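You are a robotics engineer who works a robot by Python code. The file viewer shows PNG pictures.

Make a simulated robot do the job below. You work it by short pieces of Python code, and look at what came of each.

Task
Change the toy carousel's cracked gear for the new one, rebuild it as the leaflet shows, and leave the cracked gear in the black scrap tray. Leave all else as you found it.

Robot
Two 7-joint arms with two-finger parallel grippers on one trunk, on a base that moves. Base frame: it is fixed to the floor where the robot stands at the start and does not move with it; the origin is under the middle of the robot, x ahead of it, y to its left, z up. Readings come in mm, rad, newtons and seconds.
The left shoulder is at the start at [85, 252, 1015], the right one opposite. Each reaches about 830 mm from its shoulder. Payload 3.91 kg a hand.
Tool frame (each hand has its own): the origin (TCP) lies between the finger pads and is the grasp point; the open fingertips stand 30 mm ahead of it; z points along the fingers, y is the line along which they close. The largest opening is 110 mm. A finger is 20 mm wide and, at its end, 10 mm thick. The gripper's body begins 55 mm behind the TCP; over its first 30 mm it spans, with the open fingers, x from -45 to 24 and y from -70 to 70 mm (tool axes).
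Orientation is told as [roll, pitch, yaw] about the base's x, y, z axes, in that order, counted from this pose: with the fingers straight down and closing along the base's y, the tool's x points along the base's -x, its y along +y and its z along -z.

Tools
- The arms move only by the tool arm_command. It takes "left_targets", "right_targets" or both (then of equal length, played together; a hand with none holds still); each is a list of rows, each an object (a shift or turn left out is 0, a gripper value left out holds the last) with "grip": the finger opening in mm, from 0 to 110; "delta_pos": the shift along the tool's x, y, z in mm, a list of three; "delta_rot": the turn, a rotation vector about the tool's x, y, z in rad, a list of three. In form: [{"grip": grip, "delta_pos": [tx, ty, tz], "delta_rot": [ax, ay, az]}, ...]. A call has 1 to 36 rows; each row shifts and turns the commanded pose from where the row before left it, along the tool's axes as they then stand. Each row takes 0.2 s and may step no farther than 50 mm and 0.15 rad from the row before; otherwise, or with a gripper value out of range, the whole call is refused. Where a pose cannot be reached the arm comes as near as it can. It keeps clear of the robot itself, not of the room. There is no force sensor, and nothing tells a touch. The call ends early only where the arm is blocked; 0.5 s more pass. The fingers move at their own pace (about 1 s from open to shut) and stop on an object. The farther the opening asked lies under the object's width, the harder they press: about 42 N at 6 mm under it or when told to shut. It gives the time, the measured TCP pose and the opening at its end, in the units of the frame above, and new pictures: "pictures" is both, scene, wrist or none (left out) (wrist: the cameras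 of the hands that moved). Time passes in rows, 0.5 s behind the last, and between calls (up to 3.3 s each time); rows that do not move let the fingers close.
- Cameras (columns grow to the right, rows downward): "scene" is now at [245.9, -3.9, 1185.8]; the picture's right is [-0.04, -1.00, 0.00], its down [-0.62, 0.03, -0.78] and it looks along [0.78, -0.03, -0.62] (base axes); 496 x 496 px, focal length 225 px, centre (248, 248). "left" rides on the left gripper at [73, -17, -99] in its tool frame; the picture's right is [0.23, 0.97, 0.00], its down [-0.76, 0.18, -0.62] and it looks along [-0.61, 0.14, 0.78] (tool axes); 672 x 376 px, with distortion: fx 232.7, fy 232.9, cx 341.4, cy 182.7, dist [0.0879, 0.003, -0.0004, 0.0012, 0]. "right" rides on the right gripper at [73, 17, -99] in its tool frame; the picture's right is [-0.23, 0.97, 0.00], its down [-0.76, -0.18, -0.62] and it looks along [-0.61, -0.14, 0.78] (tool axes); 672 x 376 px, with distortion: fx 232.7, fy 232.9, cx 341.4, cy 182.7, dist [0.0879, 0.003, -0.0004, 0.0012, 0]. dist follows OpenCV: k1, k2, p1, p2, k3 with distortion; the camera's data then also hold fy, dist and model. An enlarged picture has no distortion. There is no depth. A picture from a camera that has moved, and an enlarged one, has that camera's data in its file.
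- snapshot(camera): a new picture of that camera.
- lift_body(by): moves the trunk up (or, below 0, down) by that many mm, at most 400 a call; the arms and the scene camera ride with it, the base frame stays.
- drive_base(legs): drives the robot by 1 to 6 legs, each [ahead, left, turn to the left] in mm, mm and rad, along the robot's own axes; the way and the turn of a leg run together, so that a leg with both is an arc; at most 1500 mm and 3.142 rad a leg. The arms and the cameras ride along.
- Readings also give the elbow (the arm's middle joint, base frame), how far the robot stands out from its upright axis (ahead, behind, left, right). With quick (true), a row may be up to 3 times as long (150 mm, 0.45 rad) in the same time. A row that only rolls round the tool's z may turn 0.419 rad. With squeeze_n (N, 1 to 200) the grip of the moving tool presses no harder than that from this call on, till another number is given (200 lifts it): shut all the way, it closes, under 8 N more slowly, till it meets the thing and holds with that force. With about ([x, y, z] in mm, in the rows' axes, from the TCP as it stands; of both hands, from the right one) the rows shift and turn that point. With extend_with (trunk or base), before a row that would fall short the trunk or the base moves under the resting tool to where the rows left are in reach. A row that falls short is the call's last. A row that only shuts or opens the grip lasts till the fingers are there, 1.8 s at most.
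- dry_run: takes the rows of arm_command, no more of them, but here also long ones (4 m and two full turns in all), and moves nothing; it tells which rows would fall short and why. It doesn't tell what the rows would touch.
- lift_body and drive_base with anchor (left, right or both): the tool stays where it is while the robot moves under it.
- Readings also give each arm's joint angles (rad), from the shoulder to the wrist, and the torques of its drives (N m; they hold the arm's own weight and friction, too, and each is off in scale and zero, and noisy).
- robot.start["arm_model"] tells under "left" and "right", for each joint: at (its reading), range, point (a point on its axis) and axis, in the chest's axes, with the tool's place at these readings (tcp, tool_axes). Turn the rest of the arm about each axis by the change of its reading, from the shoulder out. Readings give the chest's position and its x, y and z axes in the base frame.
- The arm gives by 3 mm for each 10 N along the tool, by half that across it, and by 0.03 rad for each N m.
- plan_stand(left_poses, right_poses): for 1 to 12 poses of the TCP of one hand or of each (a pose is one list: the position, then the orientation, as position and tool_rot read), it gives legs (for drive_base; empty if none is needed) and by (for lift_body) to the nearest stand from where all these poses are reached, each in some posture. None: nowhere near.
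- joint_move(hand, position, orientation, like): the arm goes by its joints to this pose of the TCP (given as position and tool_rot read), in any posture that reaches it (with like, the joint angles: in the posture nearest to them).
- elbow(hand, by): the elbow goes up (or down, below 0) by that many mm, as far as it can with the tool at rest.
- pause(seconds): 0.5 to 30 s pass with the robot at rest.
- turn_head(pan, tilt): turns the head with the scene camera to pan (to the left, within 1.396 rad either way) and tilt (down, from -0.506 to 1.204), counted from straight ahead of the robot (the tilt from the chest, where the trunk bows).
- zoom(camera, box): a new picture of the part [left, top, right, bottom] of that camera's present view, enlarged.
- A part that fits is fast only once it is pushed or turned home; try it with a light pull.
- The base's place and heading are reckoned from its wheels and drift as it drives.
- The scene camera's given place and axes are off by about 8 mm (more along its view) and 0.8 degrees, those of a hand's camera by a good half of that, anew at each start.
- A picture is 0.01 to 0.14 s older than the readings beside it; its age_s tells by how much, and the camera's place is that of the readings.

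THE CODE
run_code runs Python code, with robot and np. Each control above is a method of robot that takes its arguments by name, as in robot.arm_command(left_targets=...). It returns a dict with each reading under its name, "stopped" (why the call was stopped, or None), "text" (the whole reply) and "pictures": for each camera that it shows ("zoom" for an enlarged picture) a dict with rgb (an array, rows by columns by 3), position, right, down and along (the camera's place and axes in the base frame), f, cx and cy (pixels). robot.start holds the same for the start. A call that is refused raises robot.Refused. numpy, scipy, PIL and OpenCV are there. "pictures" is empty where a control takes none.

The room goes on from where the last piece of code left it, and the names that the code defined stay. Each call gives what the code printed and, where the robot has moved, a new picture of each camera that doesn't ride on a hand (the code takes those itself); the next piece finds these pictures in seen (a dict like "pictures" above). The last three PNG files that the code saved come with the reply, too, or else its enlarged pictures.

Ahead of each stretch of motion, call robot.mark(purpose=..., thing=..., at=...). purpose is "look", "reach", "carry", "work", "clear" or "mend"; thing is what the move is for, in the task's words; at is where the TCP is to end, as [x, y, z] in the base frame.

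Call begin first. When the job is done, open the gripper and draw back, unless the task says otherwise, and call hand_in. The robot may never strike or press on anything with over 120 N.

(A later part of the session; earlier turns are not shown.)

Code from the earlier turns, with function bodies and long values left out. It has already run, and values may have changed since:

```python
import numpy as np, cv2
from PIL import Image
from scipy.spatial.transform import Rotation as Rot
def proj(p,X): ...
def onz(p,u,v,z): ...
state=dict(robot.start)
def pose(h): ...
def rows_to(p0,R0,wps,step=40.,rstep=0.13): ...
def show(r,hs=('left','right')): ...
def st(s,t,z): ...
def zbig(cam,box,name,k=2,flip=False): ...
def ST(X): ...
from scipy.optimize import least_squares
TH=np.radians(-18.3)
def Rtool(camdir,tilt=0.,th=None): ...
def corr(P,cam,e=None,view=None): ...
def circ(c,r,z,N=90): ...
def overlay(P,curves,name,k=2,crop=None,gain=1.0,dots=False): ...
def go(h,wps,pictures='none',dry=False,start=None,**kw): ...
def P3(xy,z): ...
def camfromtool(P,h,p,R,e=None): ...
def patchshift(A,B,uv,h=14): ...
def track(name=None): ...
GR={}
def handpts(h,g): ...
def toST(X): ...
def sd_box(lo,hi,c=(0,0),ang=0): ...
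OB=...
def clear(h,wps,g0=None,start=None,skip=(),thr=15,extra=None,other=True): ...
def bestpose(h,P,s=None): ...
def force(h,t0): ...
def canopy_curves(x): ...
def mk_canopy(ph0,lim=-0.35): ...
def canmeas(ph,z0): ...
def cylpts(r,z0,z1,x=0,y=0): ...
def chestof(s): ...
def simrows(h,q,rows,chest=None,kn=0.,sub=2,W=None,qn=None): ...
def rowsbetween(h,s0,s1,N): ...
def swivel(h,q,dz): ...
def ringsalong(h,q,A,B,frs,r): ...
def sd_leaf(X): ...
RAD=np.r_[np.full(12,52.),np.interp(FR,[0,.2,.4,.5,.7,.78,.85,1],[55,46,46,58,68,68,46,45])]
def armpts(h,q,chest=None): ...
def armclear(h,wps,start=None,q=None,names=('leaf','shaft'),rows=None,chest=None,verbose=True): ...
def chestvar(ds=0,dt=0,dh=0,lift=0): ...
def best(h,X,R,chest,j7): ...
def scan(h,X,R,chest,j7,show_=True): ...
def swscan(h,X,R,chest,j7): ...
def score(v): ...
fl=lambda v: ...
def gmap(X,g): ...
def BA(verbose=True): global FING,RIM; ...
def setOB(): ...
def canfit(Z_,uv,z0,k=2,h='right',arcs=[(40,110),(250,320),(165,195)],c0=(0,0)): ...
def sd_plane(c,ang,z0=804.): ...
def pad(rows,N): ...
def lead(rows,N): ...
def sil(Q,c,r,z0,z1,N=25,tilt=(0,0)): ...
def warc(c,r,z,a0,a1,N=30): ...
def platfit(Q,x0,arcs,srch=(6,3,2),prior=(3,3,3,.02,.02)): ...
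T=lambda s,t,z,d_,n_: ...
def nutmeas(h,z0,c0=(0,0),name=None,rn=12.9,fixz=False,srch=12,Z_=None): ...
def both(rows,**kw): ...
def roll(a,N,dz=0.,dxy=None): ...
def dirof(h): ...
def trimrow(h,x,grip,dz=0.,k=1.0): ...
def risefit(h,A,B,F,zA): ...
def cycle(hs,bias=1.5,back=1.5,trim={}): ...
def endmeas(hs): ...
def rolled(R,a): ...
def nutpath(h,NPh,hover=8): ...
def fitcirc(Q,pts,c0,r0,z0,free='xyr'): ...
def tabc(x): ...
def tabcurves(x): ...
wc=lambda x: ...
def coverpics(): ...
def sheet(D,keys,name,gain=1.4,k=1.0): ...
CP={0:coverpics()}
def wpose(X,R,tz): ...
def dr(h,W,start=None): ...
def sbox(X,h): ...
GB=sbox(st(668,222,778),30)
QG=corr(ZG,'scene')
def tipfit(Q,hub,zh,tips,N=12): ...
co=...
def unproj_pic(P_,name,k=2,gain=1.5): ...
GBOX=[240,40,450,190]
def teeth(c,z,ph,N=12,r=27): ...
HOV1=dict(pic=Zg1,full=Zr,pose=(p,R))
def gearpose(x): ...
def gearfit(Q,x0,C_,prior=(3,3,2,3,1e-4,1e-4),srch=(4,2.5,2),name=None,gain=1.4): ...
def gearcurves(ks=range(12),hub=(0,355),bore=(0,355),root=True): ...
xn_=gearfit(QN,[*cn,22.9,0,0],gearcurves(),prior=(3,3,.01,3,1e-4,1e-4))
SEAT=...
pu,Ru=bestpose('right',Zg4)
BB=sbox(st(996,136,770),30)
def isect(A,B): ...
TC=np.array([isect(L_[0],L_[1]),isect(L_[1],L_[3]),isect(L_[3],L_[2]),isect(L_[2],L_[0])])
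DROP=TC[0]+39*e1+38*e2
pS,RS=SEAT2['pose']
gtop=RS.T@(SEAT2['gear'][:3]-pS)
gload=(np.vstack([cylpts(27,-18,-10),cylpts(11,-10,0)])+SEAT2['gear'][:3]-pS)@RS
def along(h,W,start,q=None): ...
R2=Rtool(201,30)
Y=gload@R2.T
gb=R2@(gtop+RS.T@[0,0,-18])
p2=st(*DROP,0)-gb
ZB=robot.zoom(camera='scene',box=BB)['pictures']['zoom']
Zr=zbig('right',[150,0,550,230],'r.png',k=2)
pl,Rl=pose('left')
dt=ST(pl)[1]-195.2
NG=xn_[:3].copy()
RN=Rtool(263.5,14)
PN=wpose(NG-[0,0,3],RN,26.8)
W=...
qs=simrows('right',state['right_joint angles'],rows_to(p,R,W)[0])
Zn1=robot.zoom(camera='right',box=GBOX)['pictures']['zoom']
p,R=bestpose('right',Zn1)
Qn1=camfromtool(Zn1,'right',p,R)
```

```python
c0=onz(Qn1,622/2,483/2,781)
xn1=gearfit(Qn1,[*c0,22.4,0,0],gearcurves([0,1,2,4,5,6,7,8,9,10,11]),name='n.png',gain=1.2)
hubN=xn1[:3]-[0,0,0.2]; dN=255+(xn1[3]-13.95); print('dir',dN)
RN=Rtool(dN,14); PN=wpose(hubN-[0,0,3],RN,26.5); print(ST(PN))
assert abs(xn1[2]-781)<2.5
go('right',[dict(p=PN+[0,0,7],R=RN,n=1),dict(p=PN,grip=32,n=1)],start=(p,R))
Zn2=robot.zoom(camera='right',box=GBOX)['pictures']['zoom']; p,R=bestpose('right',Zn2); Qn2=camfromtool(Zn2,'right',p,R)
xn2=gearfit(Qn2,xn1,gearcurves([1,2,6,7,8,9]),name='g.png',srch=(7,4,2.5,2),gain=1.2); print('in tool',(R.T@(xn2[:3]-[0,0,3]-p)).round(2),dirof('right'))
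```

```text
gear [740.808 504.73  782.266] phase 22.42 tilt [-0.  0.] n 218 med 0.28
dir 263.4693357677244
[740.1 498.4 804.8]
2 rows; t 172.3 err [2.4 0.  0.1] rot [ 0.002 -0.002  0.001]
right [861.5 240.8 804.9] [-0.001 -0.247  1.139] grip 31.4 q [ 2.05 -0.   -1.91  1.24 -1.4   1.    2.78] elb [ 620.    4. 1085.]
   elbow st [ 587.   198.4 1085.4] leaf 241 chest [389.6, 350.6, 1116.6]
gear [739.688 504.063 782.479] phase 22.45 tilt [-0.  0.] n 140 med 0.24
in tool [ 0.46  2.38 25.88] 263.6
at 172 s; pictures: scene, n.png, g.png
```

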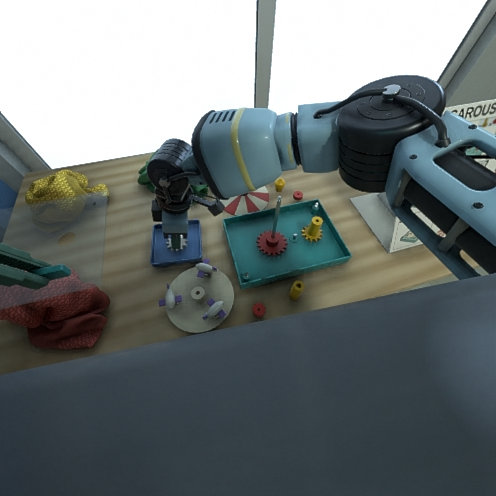

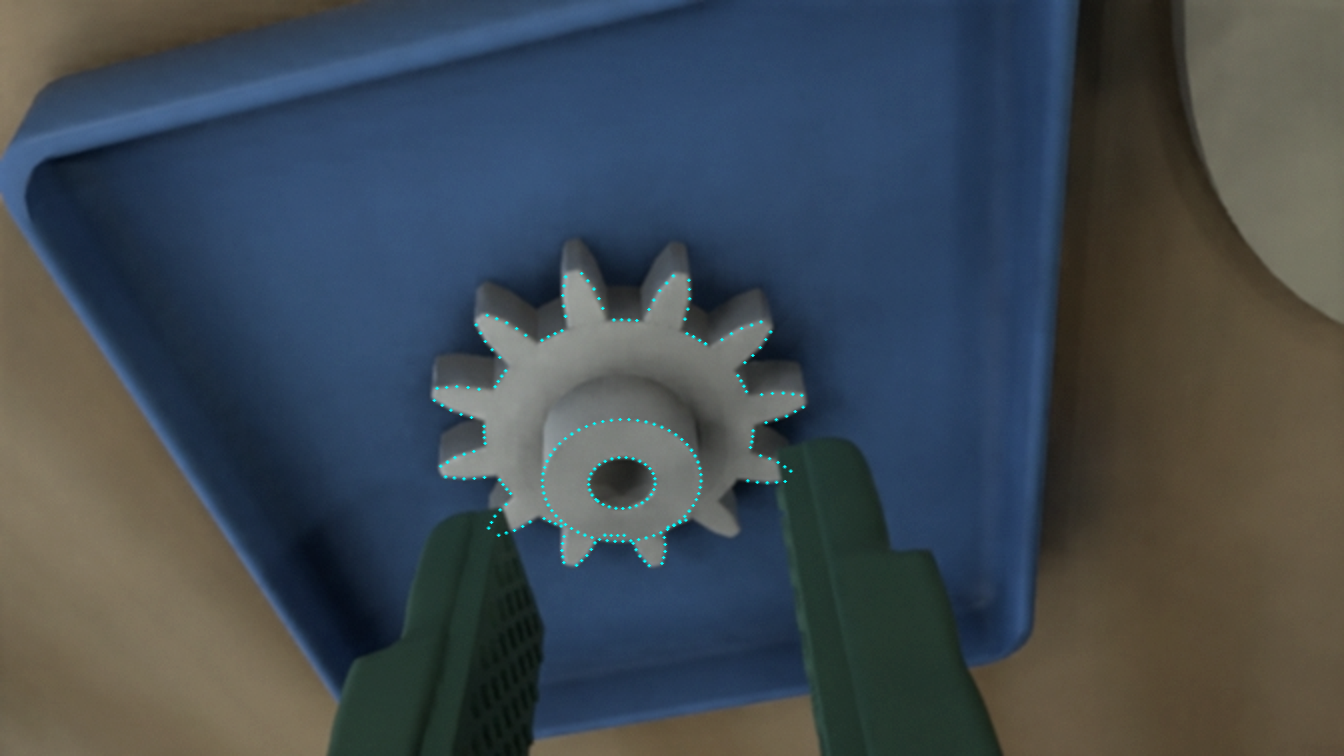

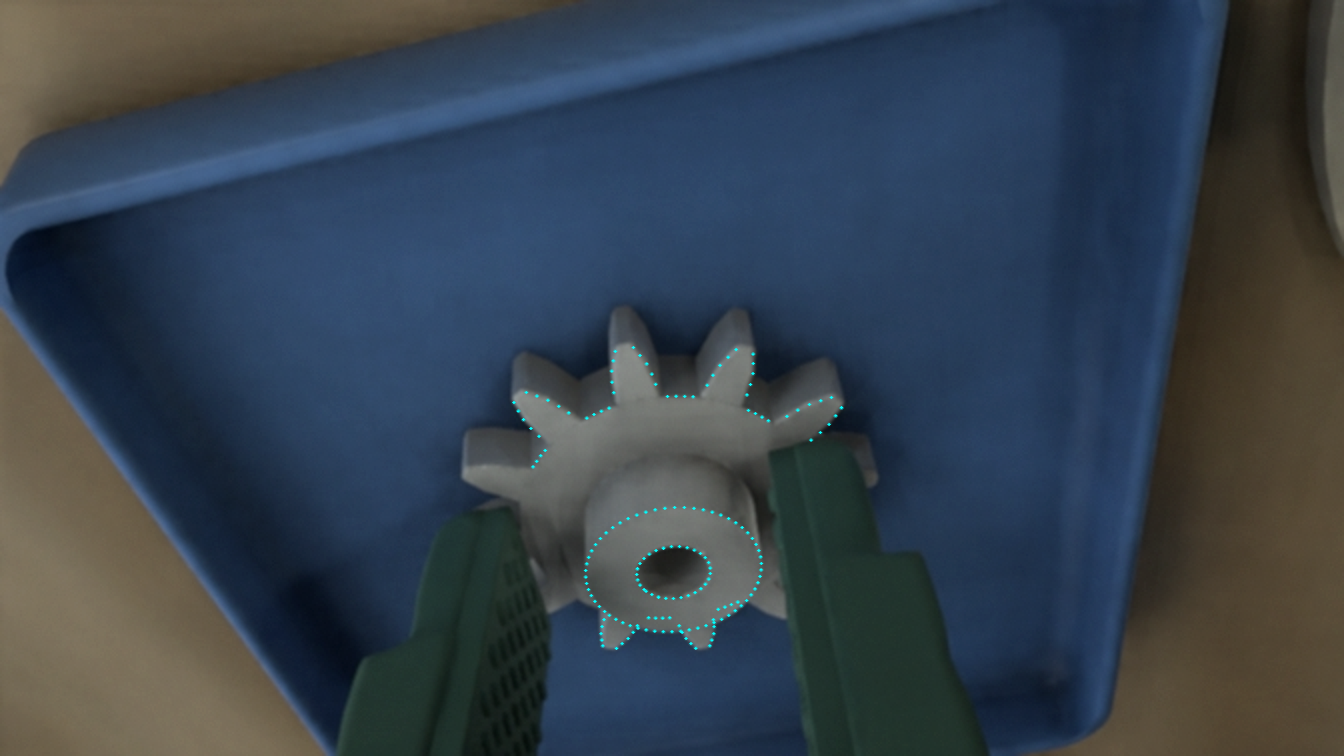

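```python
r=both({'right':[dict(delta_pos=[0,2.2,0.2]),dict(grip=0)]}); show(r,('right',))
Zn3=robot.zoom(camera='right',box=GBOX)['pictures']['zoom']; p,R=bestpose('right',Zn3); Qn3=camfromtool(Zn3,'right',p,R)
xn3=gearfit(Qn3,xn2,gearcurves([1,2,6,7,8,9]),name='g.png',srch=(9,6,4,2.5,2),gain=1.2); print('in tool',(R.T@(xn3[:3]-[0,0,3]-p)).round(2),dirof('right'))
gtop=R.T@(xn3[:3]-p); gload=(np.vstack([cylpts(27,-18,-10),cylpts(11,-10,0)])+xn3[:3]-p)@R
RGp=Rtool(dirof('right')+13.95-xn3[3],14); PEG=st(666.6,218.6,787.3); PS=PEG-RGp@gtop; print(ST(PS))
W=[dict(p=p+[0,0,22],n=1),dict(p=st(755,455,862),R=Rtool(262,14),n=2),dict(p=st(772,340,882),R=Rtool(260,14),n=3),dict(p=st(770,250,884),R=Rtool(258,14),n=2),dict(p=st(735,208,882),n=2),dict(p=PS+[0,0,66]+st(12,-3,0),R=RGp,n=2),dict(p=PS+[0,0,60],n=1)]
clear('right',W,start=(p,R),extra=gload,skip=('table','blue'),thr=35); along('right',W,(p,R)); armclear('right',W,start=(p,R),names=('leaf','shaft','coverH')); print(dr('right',W,(p,R)))
```

```text
right [858.9 242.  804.1] [-0.003 -0.247  1.141] grip 19.5 q [ 2.05 -0.   -1.92  1.24 -1.4   1.    2.79] elb [ 622.    5. 1084.]
gear [740.091 505.192 782.037] phase 22.96 tilt [-0.  0.] n 126 med 0.21
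in tool [ 0.86 -0.02 25.65] 263.7
[665.2 213.4 809.4]
13 rows; close: {('load', 'knob'): (11.0, 12), ('body', 'shaft'): (24.4, 10), ('load', 'shaft'): (27.7, 12), ('finger', 'knob'): (30.3, 12), ('load', 'redhub'): (33.7, 12)}
 leaf [180, 169, 162, 148, 140, 132, 106, 79, 67, 57, 67, 80, 86]
 j7 [2.8, 2.79, 2.77, 2.73, 2.69, 2.63, 2.58, 2.52, 2.53, 2.52, 2.63, 2.74, 2.77]
 j4 [1.27, 1.31, 1.33, 1.38, 1.42, 1.44, 1.48, 1.5, 1.59, 1.66, 1.8, 1.92, 1.97]
 step 45.0 0.029
arm clear {'leaf': (57, 9), 'shaft': (70, 0), 'coverH': (95, 0), 'left': (250, 0)} min joint margins [0.7  0.41 0.6  0.54 1.39 0.87 0.2 ] end q [ 2.27  0.88 -1.97  1.97 -1.47  1.06  2.77] elb [ 462.  -57. 1138.]
(13, 'every row is in reach')
at 173 s; pictures: scene, g.png
```

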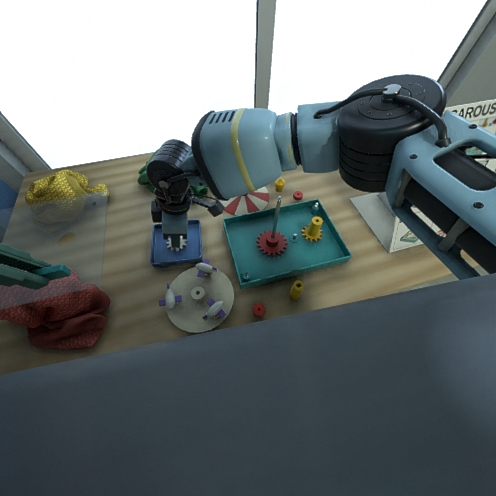

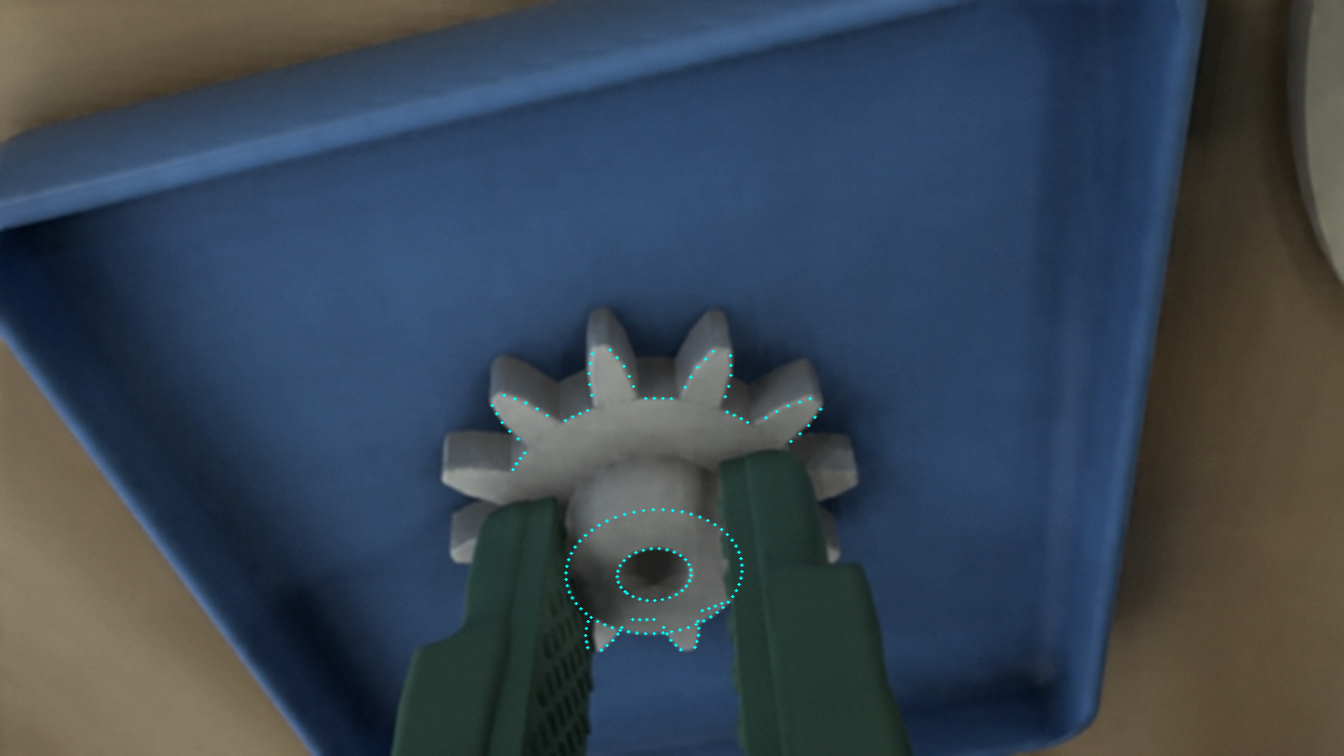

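```python
ZG2=robot.zoom(camera='scene',box=GB)['pictures']['zoom']; QG2=corr(ZG2,'scene')
yt=np.array([(752,314),(683,348),(645,412),(657,483),(709,547),(791,594),(885,590),(962,548),(981,411)])/2
rt=np.array([(360,483),(404,549),(420,620),(404,690),(359,757),(289,806),(200,826),(108,818),(22,791),(290,431),(125,397),(42,415)])/2
def phasefit(Q,tips,z,N,c0):
    Y=np.array([onz(Q,u,v,z) for u,v in tips])[:,:2]
    def f(x):
        D=Y-x[:2]; a=np.arctan2(D[:,1],D[:,0])-TH; da=(a-x[3]+np.pi/N)%(2*np.pi/N)-np.pi/N; return np.r_[np.hypot(*D.T)-x[2],da*x[2]]
    b=min((least_squares(f,[c0[0],c0[1],30,ph]) for ph in np.arange(0,2*np.pi/N,0.1)),key=lambda s:s.cost); print(ST(P3(b.x,z)),'r',b.x[2].round(2),'phase',(np.degrees(b.x[3])%(360/N)).round(2),'rms',np.sqrt(np.mean(b.fun**2)).round(2)); return b.x
xy_=phasefit(QG,yt,776,12,st(666,169,0)); xr_=phasefit(QG,rt,776,18,st(668,277,0))
overlay(QG2,[np.repeat(teeth(xy_,776,np.degrees(xy_[3]),12,xy_[2]),2,0),np.repeat(teeth(xr_,776,np.degrees(xr_[3]),18,xr_[2]),2,0),np.repeat(teeth(co,776,13.8),2,0),circ(co,2.5,784.5)],'a.png',dots=True,gain=1.3)
```

```text
[666.3 169.6 776. ] r 27.05 phase 27.8 rms 0.44
[668.1 277.2 776. ] r 38.78 phase 8.93 rms 0.3
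at 173 s; pictures: a.png
```

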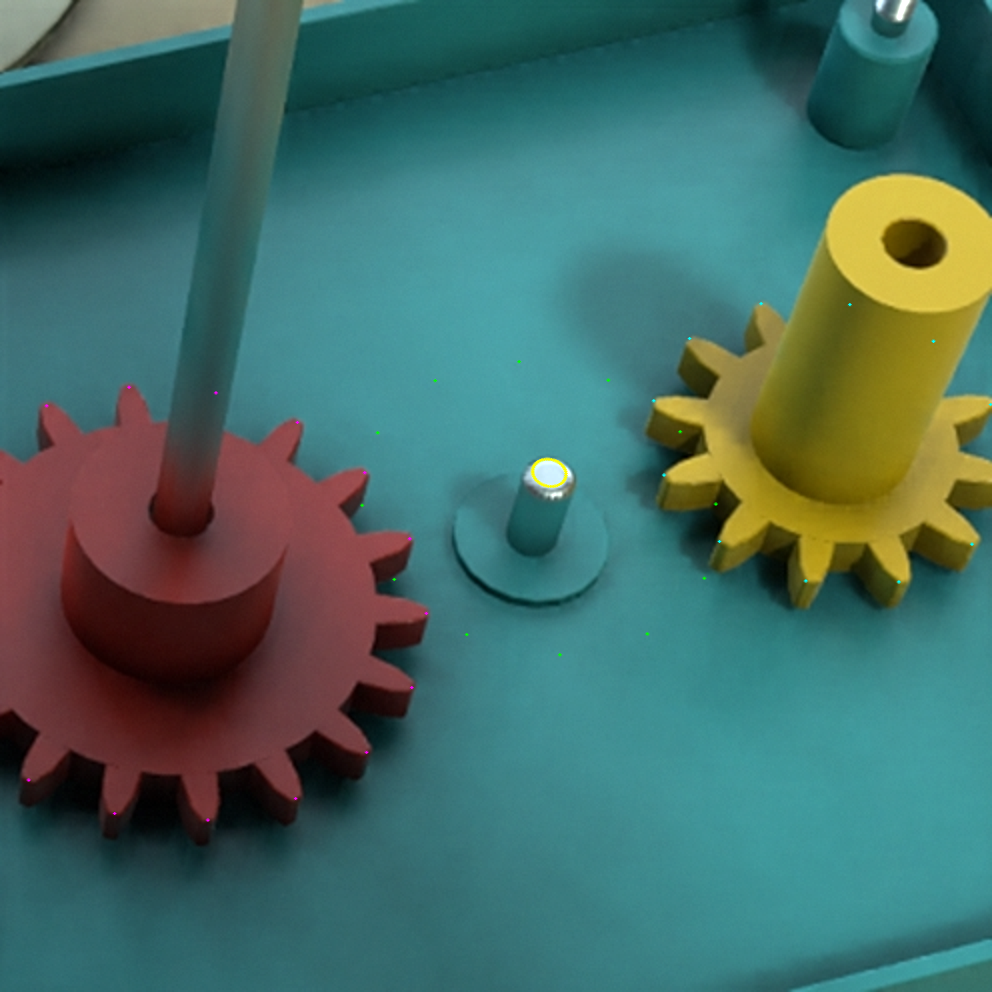

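```python
RGp=Rtool(dirof('right')+14.4-xn3[3],14); PS=PEG-RGp@gtop
W=[dict(p=p+[0,0,22],n=1),dict(p=st(755,455,862),R=Rtool(262,14),n=2),dict(p=st(772,340,882),R=Rtool(260,14),n=3),dict(p=st(770,250,884),R=Rtool(258,14),n=2),dict(p=st(735,208,882),n=2),dict(p=PS+[0,0,68]+st(14,-2,0),R=RGp,n=2),dict(p=PS+[0,0,60],n=1),dict(p=PS+[0,0,36],n=1),dict(p=PS+[0,0,22],n=1)]
clear('right',W,start=(p,R),extra=gload,skip=('table','blue'),thr=20)
robot.mark(purpose='carry',thing='new gear',at=fl(PS))
go('right',W,start=(p,R))
Zn4=robot.zoom(camera='right',box=GBOX)['pictures']['zoom']; p,R=bestpose('right',Zn4); Qn4=camfromtool(Zn4,'right',p,R)
xn4=gearfit(Qn4,[*(p+R@gtop),14.4,0,0],gearcurves([1,2,6,7,8,9]),name='g.png',srch=(4,2.5,2),gain=1.2); print('in tool',(R.T@(xn4[:3]-[0,0,3]-p)).round(2),dirof('right'))
Zf4=zbig('right',[0,0,672,376],'r.png',k=2)
ZG2=zbig('scene',GB,'a.png',k=2)
```

```text
15 rows; close: {('load', 'knob'): (10.1, 14), ('load', 'redgear'): (15.2, 14), ('load', 'yelgear'): (15.3, 14), ('load', 'redhub'): (16.6, 14)}
15 rows; t 176.4 err [ 0.6 -1.3 -2. ] rot [ 0.005 -0.003 -0.004]
right [699.2  -7.6 829.4] [ 0.    -0.25   0.988] grip 19.4 q [ 2.19  0.87 -2.    1.94 -1.53  0.99  2.76] elb [ 429. -199. 1120.]
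   elbow st [ 469.8  -54.3 1120.1] leaf 270 chest [388.8, 348.4, 1115.1]
gear [668.84  221.772 803.861] phase 16.04 tilt [0. 0.] n 48 med 0.45
in tool [-2.13 -0.55 30.03] 254.9
at 176 s; pictures: scene, g.png, r.png, a.png
```

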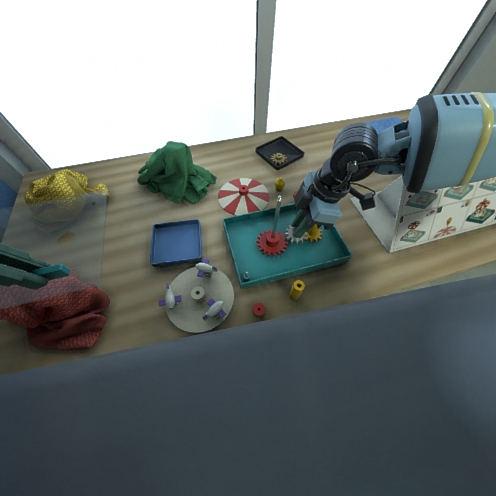

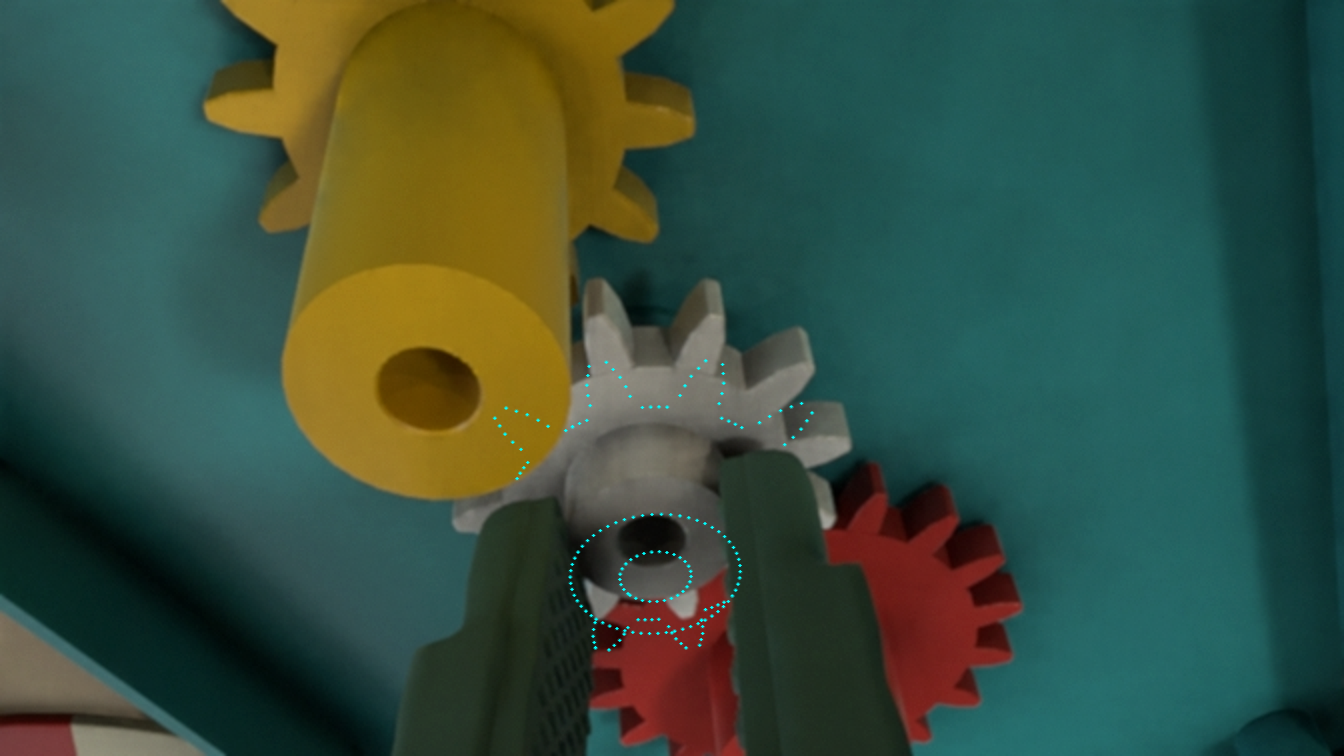

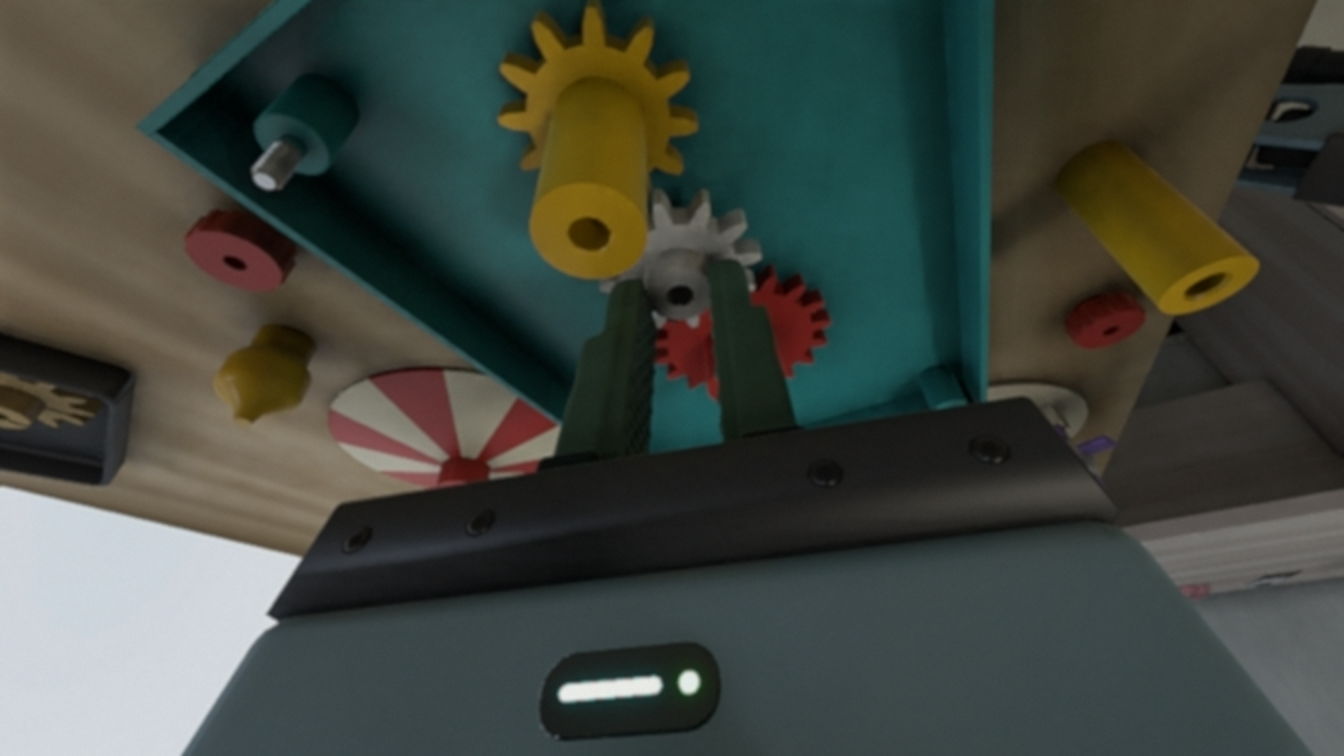

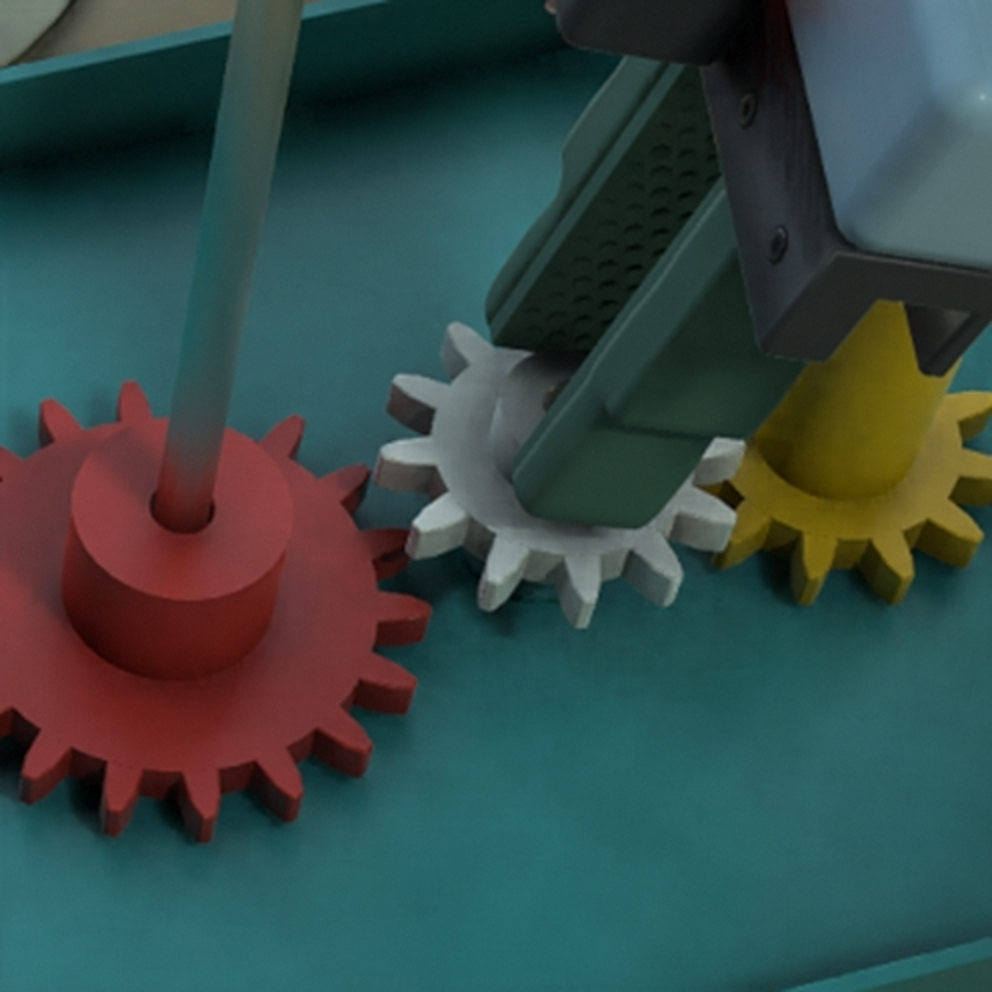

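```python
QG2=corr(ZG2,'scene')
for z0 in(800,804,808):
    c0=onz(Qn4,652/2,540/2,z0)
    x=gearfit(Qn4,[*c0,14.4,0,0],gearcurves([1,2,5,6,7,8],hub=(170,340)),name='g.png',srch=(5,4,2.5,2),prior=(5,5,5,3,0.1,0.1),gain=1.2); print('   in tool',(R.T@(x[:3]-[0,0,3]-p)).round(2))
xn4=x
tips=np.array([(455,323),(394,377),(382,453),(415,528),(486,578),(581,598),(675,577),(735,516),(744,443)])/2
for z in(790,793,796,799): phasefit(QG2,tips,z,12,co)
xs_=gearfit(QG2,xn4,gearcurves([1,2,3,4,5,6,7],hub=None,bore=None),name='a.png',srch=(8,5,3,2),prior=(5,5,2,3,0.1,0.1),gain=1.2)
```

```text
gear [667.103 217.709 801.767] phase 15.22 tilt [-0.012  0.006] n 125 med 0.29
   in tool [ 2.63  0.08 30.98]
gear [667.092 217.694 801.794] phase 15.2 tilt [-0.012  0.005] n 126 med 0.29
   in tool [ 2.64  0.08 30.95]
gear [667.078 217.67  801.821] phase 15.21 tilt [-0.013  0.006] n 127 med 0.29
   in tool [ 2.66  0.09 30.91]
[667.6 216.8 790. ] r 27.02 phase 14.81 rms 0.39
[665.8 218.2 793. ] r 26.84 phase 14.81 rms 0.39
[664.  219.5 796. ] r 26.66 phase 14.81 rms 0.39
[662.2 220.9 799. ] r 26.48 phase 14.81 rms 0.38
gear [665.645 217.952 803.044] phase 15.0 tilt [0.001 0.007] n 93 med 0.21
at 176 s; pictures: g.png, a.png
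```

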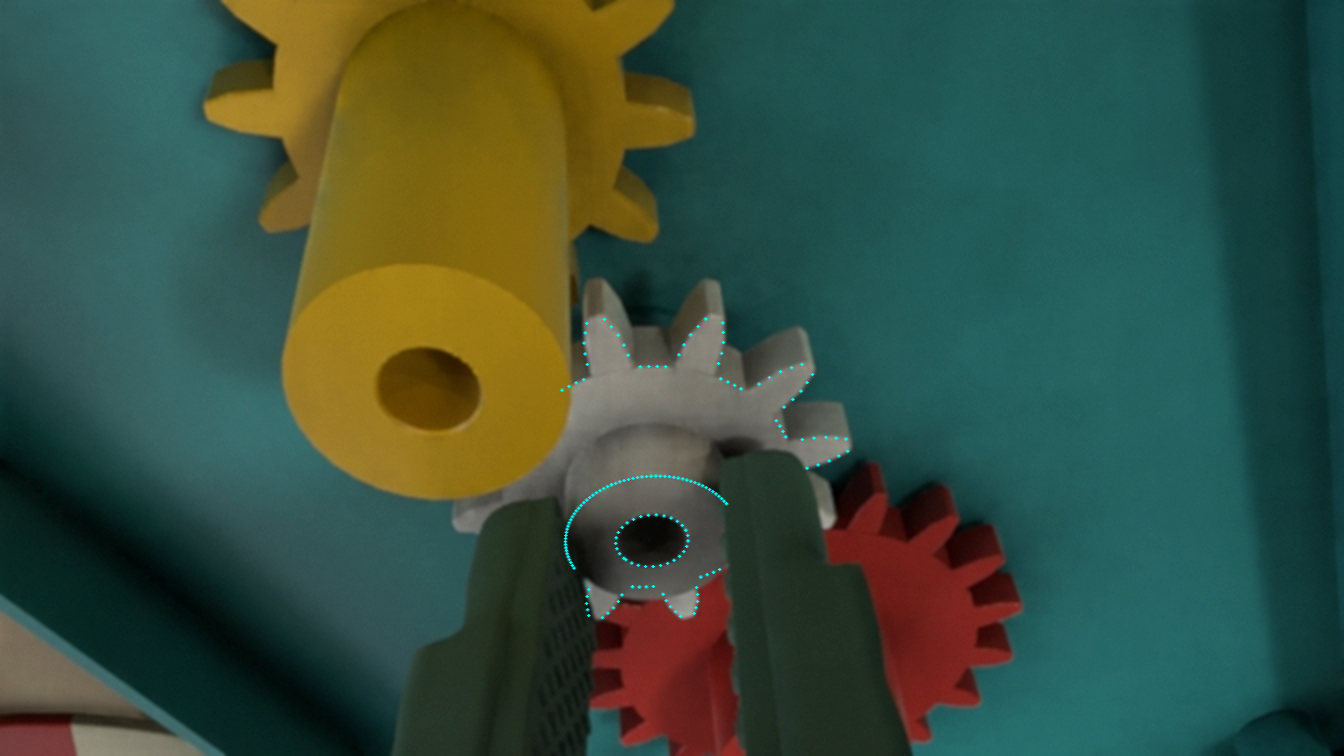

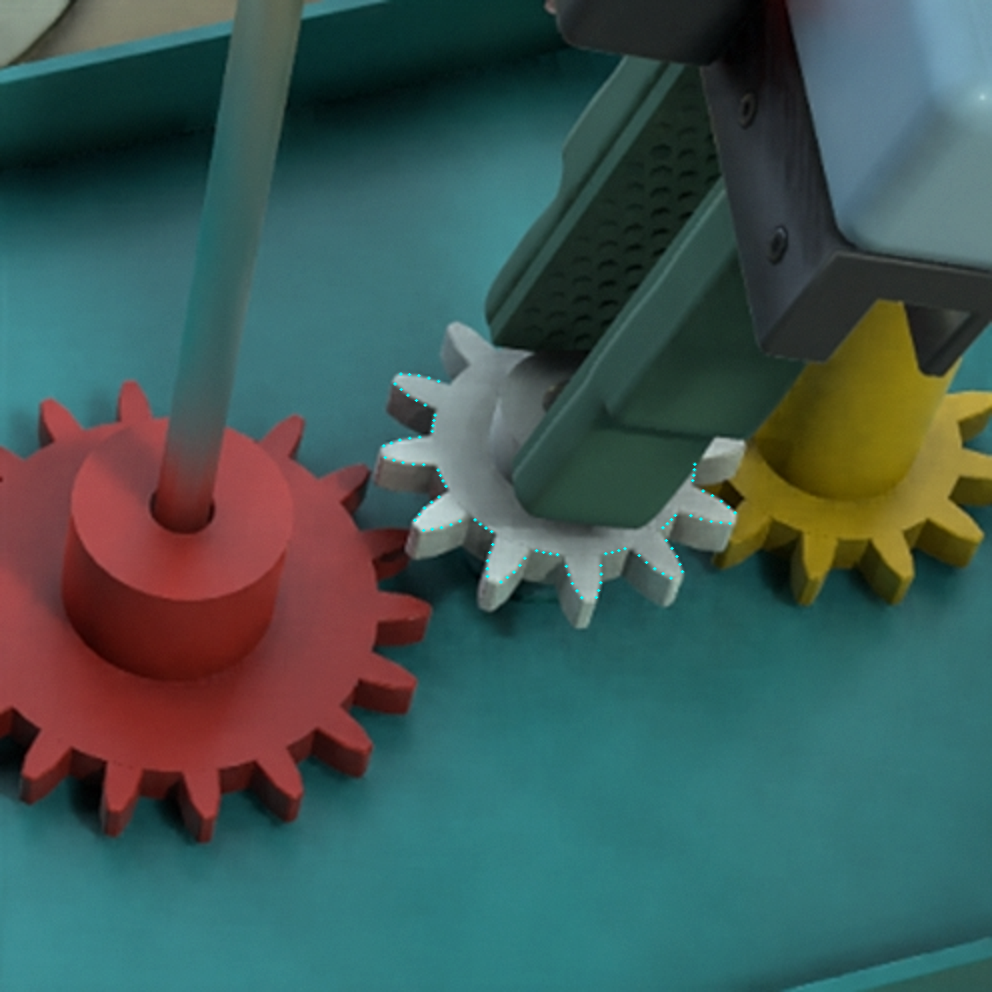

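```python
def relpose(h,A,poseA,B,F,k=0.5,hp=12,pB=None):
    """camera pose of picture B in the frame in which picture A has poseA; F: ((u,v),z) in A"""
    p,R=poseA; Q=camfromtool(A,h,p,R); X=[];U=[]
    for (u,v),z in F:
        uv=np.array([u*k,v*k]); d,c=patchshift(A['rgb'],B['rgb'],uv,h=hp)
        if c>0.8: X.append(onz(Q,uv[0],uv[1],z)); U.append(uv+d)
    X=np.array(X);U=np.array(U)
    def f(e): return np.r_[(proj(camfromtool(B,h,p+e[:3],Rot.from_rotvec(e[3:]).as_matrix()@R),X)-U).ravel(),e[3:]/0.005*0.2]
    s=least_squares(f,np.zeros(6),loss='soft_l1',f_scale=0.3); print('n',len(X),'shift',ST(s.x[:3]*100)/100,'rot',s.x[3:].round(4),'rms',np.sqrt(np.mean(s.fun**2)).round(2))
    return p+s.x[:3],Rot.from_rotvec(s.x[3:]).as_matrix()@R
FH=[((421,388),825),((300,300),825),((310,450),825),((215,105),777),((680,115),777),((640,225),777),((270,215),777),((655,15),777),((935,510),777),((990,555),777),((1005,602),777),((1000,655),777),((420,15),777)]
pB,RB=relpose('right',HOV1['pic'],HOV1['pose'],Zn4,FH)
gt=pB+RB@(R.T@(xn4[:3]-p)); print('new gear',ST(gt*100)/100,'old seat',ST(HOV1['gear'][:3]*100)/100,'phase',xn4[3]+np.degrees(Rot.from_matrix(RB@R.T).as_rotvec()[2]))
```

```text
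n 11 shift [ 0.578 -0.136 -0.115] rot [ 0.006 -0.002  0.002] rms 0.24
new gear [666.498 217.487 802.117] old seat [666.409 218.302 787.712] phase 15.214129994128628
at 176 s; pictures: none, as the robot has not moved
```

```python
TR0=list(state['right_joint torques'])
robot.mark(purpose='carry',thing='new gear',at=fl(p+st(0,0.6,-14.8)))
go('right',[dict(p=p+st(0,0.6,-2),n=1),dict(p=p+st(0,0.6,-14.8),n=3)],start=(p,R))
Zn5=robot.zoom(camera='right',box=GBOX)['pictures']['zoom']; p,R=bestpose('right',Zn5); Qn5=camfromtool(Zn5,'right',p,R)
xn5=gearfit(Qn5,[*(xn4[:3]-[0,0,14.5]),15,0,0],gearcurves([1,2,5,6,7,8],hub=(170,340)),name='g.png',srch=(9,6,4,2.5,2),prior=(5,5,5,3,0.1,0.1),gain=1.2); print('   in tool',(R.T@(xn5[:3]-[0,0,3]-p)).round(2),force('right',TR0))
ZG2=zbig('scene',GB,'a.png',k=2)
```

```text
4 rows; t 177.6 err [-0.7 -1.   1.4] rot [-0.002  0.001 -0.001]
right [698.5  -7.5 816. ] [ 0.    -0.248  0.988] grip 19.4 q [ 2.17  0.86 -2.02  1.93 -1.56  0.96  2.77] elb [ 432. -198. 1116.]
   elbow st [ 471.8  -52.  1115.8] leaf 266 chest [389.6, 349.2, 1117.8]
gear [666.802 217.987 787.808] phase 15.29 tilt [-0.014  0.01 ] n 139 med 0.29
   in tool [ 2.51  0.08 31.25] [-0.9  0.6  1.2]
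at 178 s; pictures: scene, g.png, a.png
```

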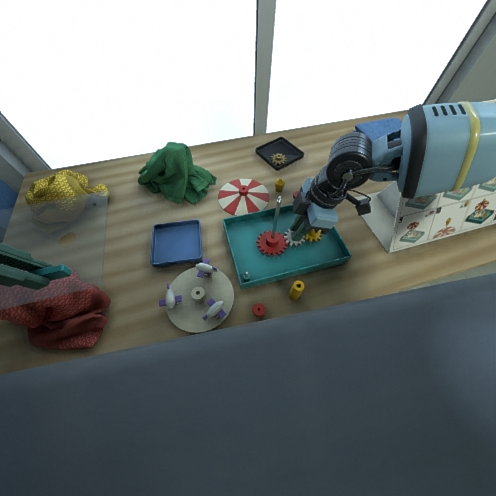

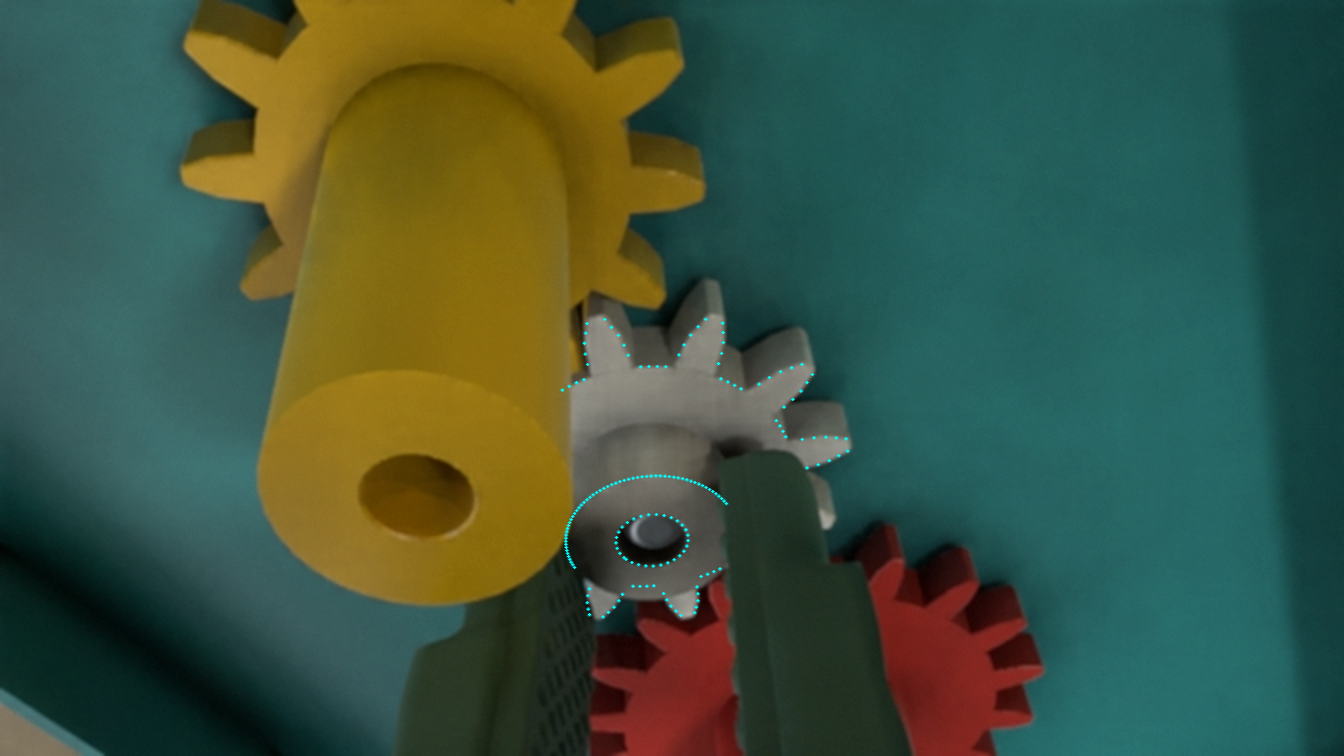

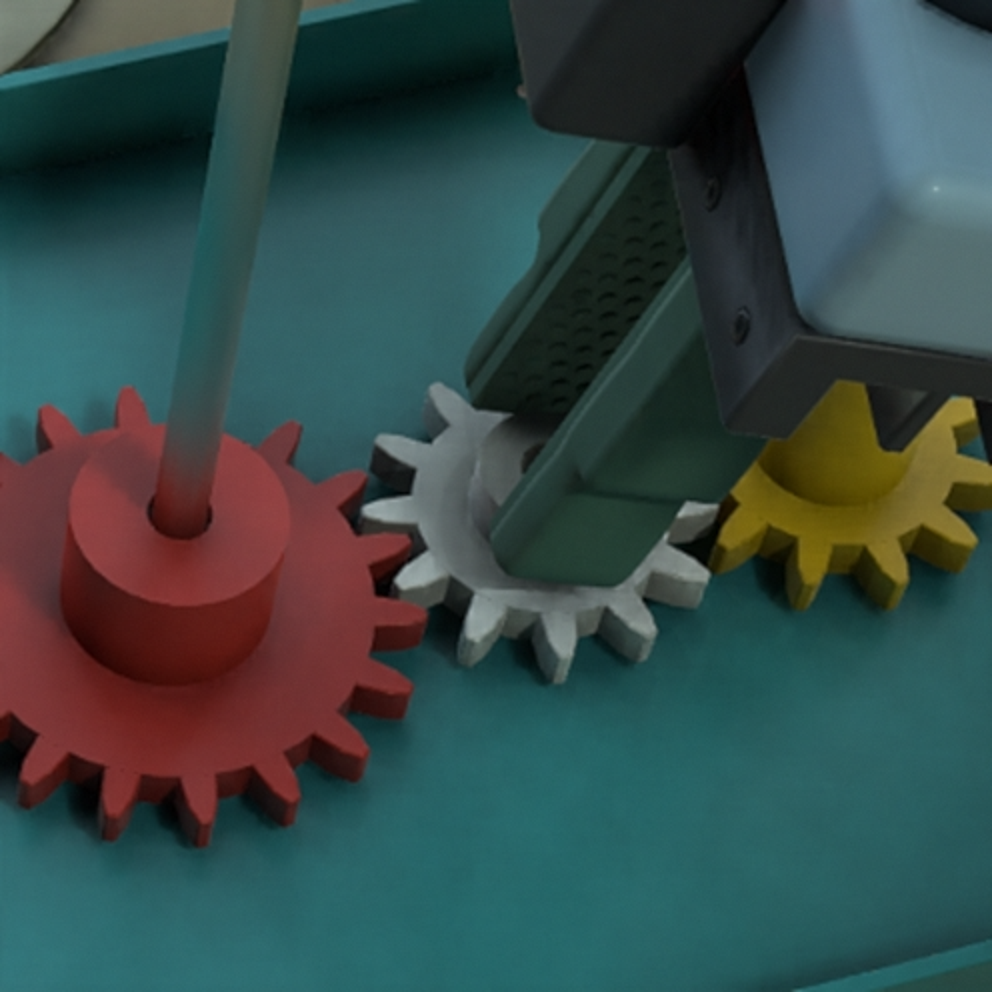

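```python
robot.mark(purpose='work',thing='new gear',at=fl(p-[0,0,1.5]))
go('right',[dict(p=p-[0,0,1.8],n=1),dict(n=1)],start=(p,R)); print(force('right',TR0))
robot.mark(purpose='clear',thing='new gear',at=fl(p))
r=both({'right':[dict(grip=33)]})
Zn6=robot.zoom(camera='right',box=GBOX)['pictures']['zoom']; p,R=bestpose('right',Zn6); Qn6=camfromtool(Zn6,'right',p,R)
xn6=gearfit(Qn6,xn5,gearcurves([1,2,6,7,8],hub=(0,355)),name='g.png',srch=(6,4,2.5,2),gain=1.2)
FS=[((418,538),825),((290,455),825),((300,605),825),((190,195),777),((700,210),777),((660,315),777),((250,310),777),((680,75),777),((195,70),777),((1015,640),777),((1035,695),777),((965,600),777),((430,100),777)]
pB,RB=relpose('right',SEAT['pic'],SEAT['pose'],Zn6,FS); gt=pB+RB@(R.T@(xn6[:3]-p)); print('new',ST(gt*100)/100,'old',ST(SEAT['gear'][:3]*100)/100)
WR=[dict(p=p+[0,0,20],n=1),dict(p=p+st(3,-2,52),R=Rtool(259,13.5),n=1),dict(p=st(705,182,880),R=Rtool(-77,10),n=3),dict(p=st(790,148,890),R=Rtool(-21,4),n=7),dict(p=st(860,136,895),R=Rtool(35,0),n=7),dict(p=st(865,135,895),R=Rtool(59),n=3)]
pl,Rl=bestpose('left',robot.zoom(camera='left',box=[0,0,672,376])['pictures']['zoom']); pt_,Rt_=GR['cover']['top']
WL=[dict(p=pl+st(0,-20,0),n=1),dict(p=pt_+st(0,22,2),R=Rt_,n=10),dict(p=pt_,n=1)]
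OB.pop('coverH',None)
clear('right',WR,start=(p,R),skip=('table',),thr=25,other=False); along('right',WR,(p,R)); armclear('left',WL,start=(pl,Rl),names=('red',))
rows={'left':lead(rows_to(pl,Rl,WL)[0],23),'right':pad(rows_to(p,R,WR)[0],23)}
print(robot.dry_run(left_targets=rows['left'],right_targets=rows['right'])['text'])
pp,RR=p.copy(),R.copy(); dt=ST(pl)[1]-195.2; out=[]
for i,row in enumerate(rows['right']):
    pp=pp+RR@row['delta_pos']; RR=RR@Rot.from_rotvec(row.get('delta_rot',[0,0,0])).as_matrix(); dt+=ST(Rl@rows['left'][i]['delta_pos'])[1]
    out.append(round(sd_box([567,111+dt,944],[768,387+dt,970])(toST(np.vstack(list(handpts('right',38).values()))@RR.T+pp)).min()))
print(out, ST(pl),ST(pt_))
```

```text
2 rows; t 178.1 err [-0.5 -0.3  2. ] rot [-0.    -0.003  0.002]
right [698.2  -7.1 815.9] [-0.003 -0.25   0.991] grip 19.4 q [ 2.17  0.86 -2.02  1.93 -1.56  0.96  2.77] elb [ 429. -192. 1115.]
   elbow st [ 467.9  -48.  1115.4] leaf 269 chest [389.3, 349.3, 1117.8]
[-4.   0.8  0.5]
gear [666.908 216.926 787.829] phase 15.32 tilt [-0.014  0.01 ] n 131 med 0.31
n 13 shift [-0.645  0.388  3.044] rot [-0.001  0.    -0.004] rms 0.42
new [666.43  217.936 787.985] old [666.537 218.68  787.454]
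22 rows; close: {('finger', 'knob'): (18.1, 0), ('finger', 'yelgear'): (19.9, 0), ('finger', 'redgear'): (21.5, 0)}
 leaf [74, 80, 70, 61, 54, 50, 46, 44, 43, 44, 45, 46, 48, 49, 51, 53, 54, 57, 59, 60, 60, 61]
 j7 [2.78, 2.67, 2.47, 2.28, 2.09, 1.92, 1.75, 1.58, 1.41, 1.24, 1.07, 0.9, 0.74, 0.57, 0.4, 0.23, 0.06, -0.11, -0.29, -0.44, -0.59, -0.74]
 j4 [1.95, 1.94, 1.87, 1.8, 1.72, 1.66, 1.59, 1.53, 1.46, 1.39, 1.33, 1.26, 1.21, 1.16, 1.1, 1.04, 0.98, 0.91, 0.83, 0.81, 0.8, 0.78]
 step 32.2 0.141
arm clear {'red': (198, 2), 'right': (87, 11)} min joint margins [0.9  0.14 1.19 0.17 1.07 0.48 2.7 ] end q [ 2.06 -0.26 -1.37  1.33  1.49 -1.45  0.08] elb [ 603.  562. 1109.]
every row is in reach
[327, 329, 344, 350, 351, 349, 348, 349, 350, 353, 358, 344, 307, 271, 236, 201, 165, 131, 101, 70, 45, 28, 25] [599.4 664.  983.4] [599.7 199.5 983.4]
at 179 s; pictures: scene, g.png
```

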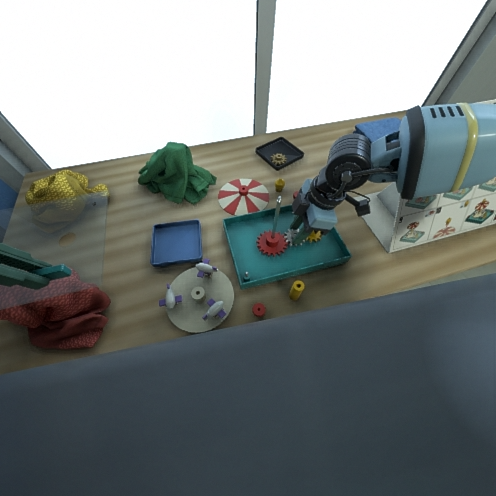

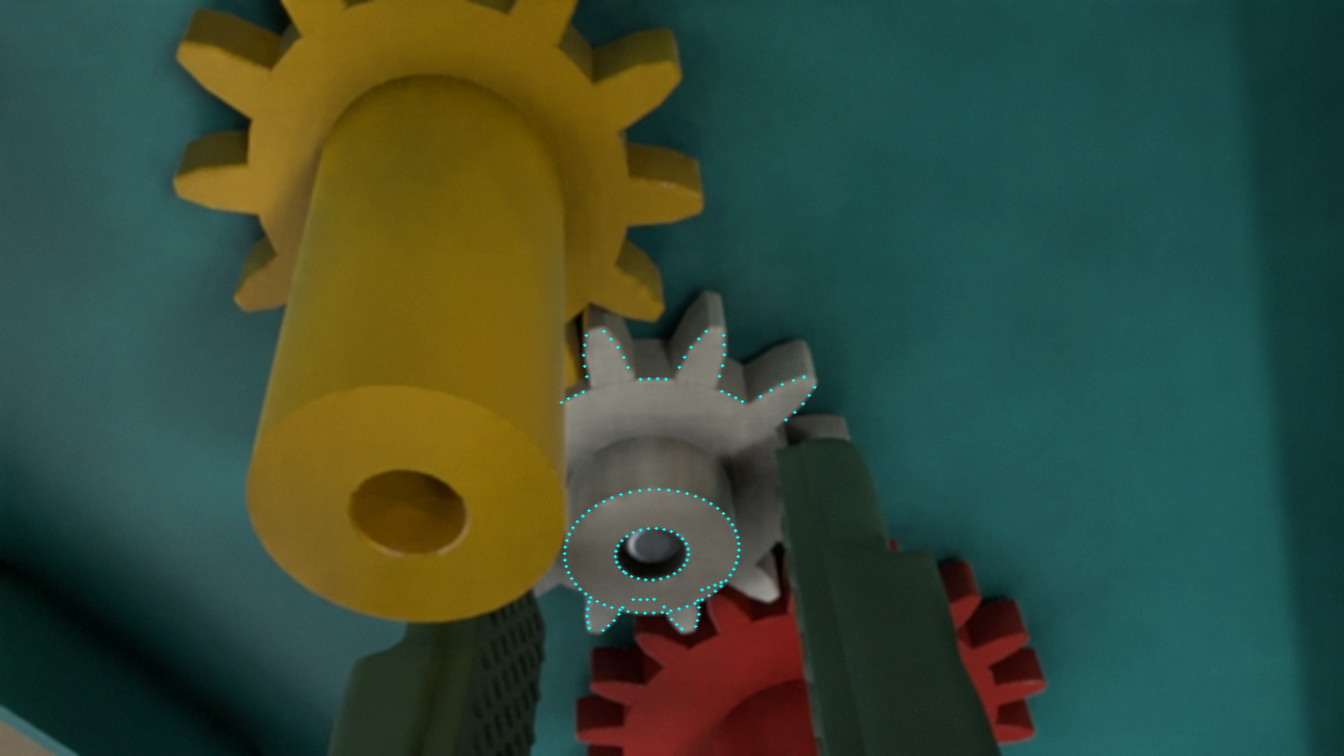

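```python
CPx=coverpics(); 
for k_ in('stud','knob','far'):
    pass
im=[]
for D in(CP[160],CPx): im.append(np.hstack([D['stud']['rgb'],D['far']['rgb']]))
Image.fromarray(np.clip(np.vstack(im)*1.3,0,255).astype(np.uint8)).save('c.png')
print(patchshift(CP[160]['far']['rgb'],CPx['far']['rgb'],np.array([235,225.]),h=14))
```

```text
(array([-8.106, -7.406]), 0.8281822800636292)
at 179 s; pictures: c.png
```

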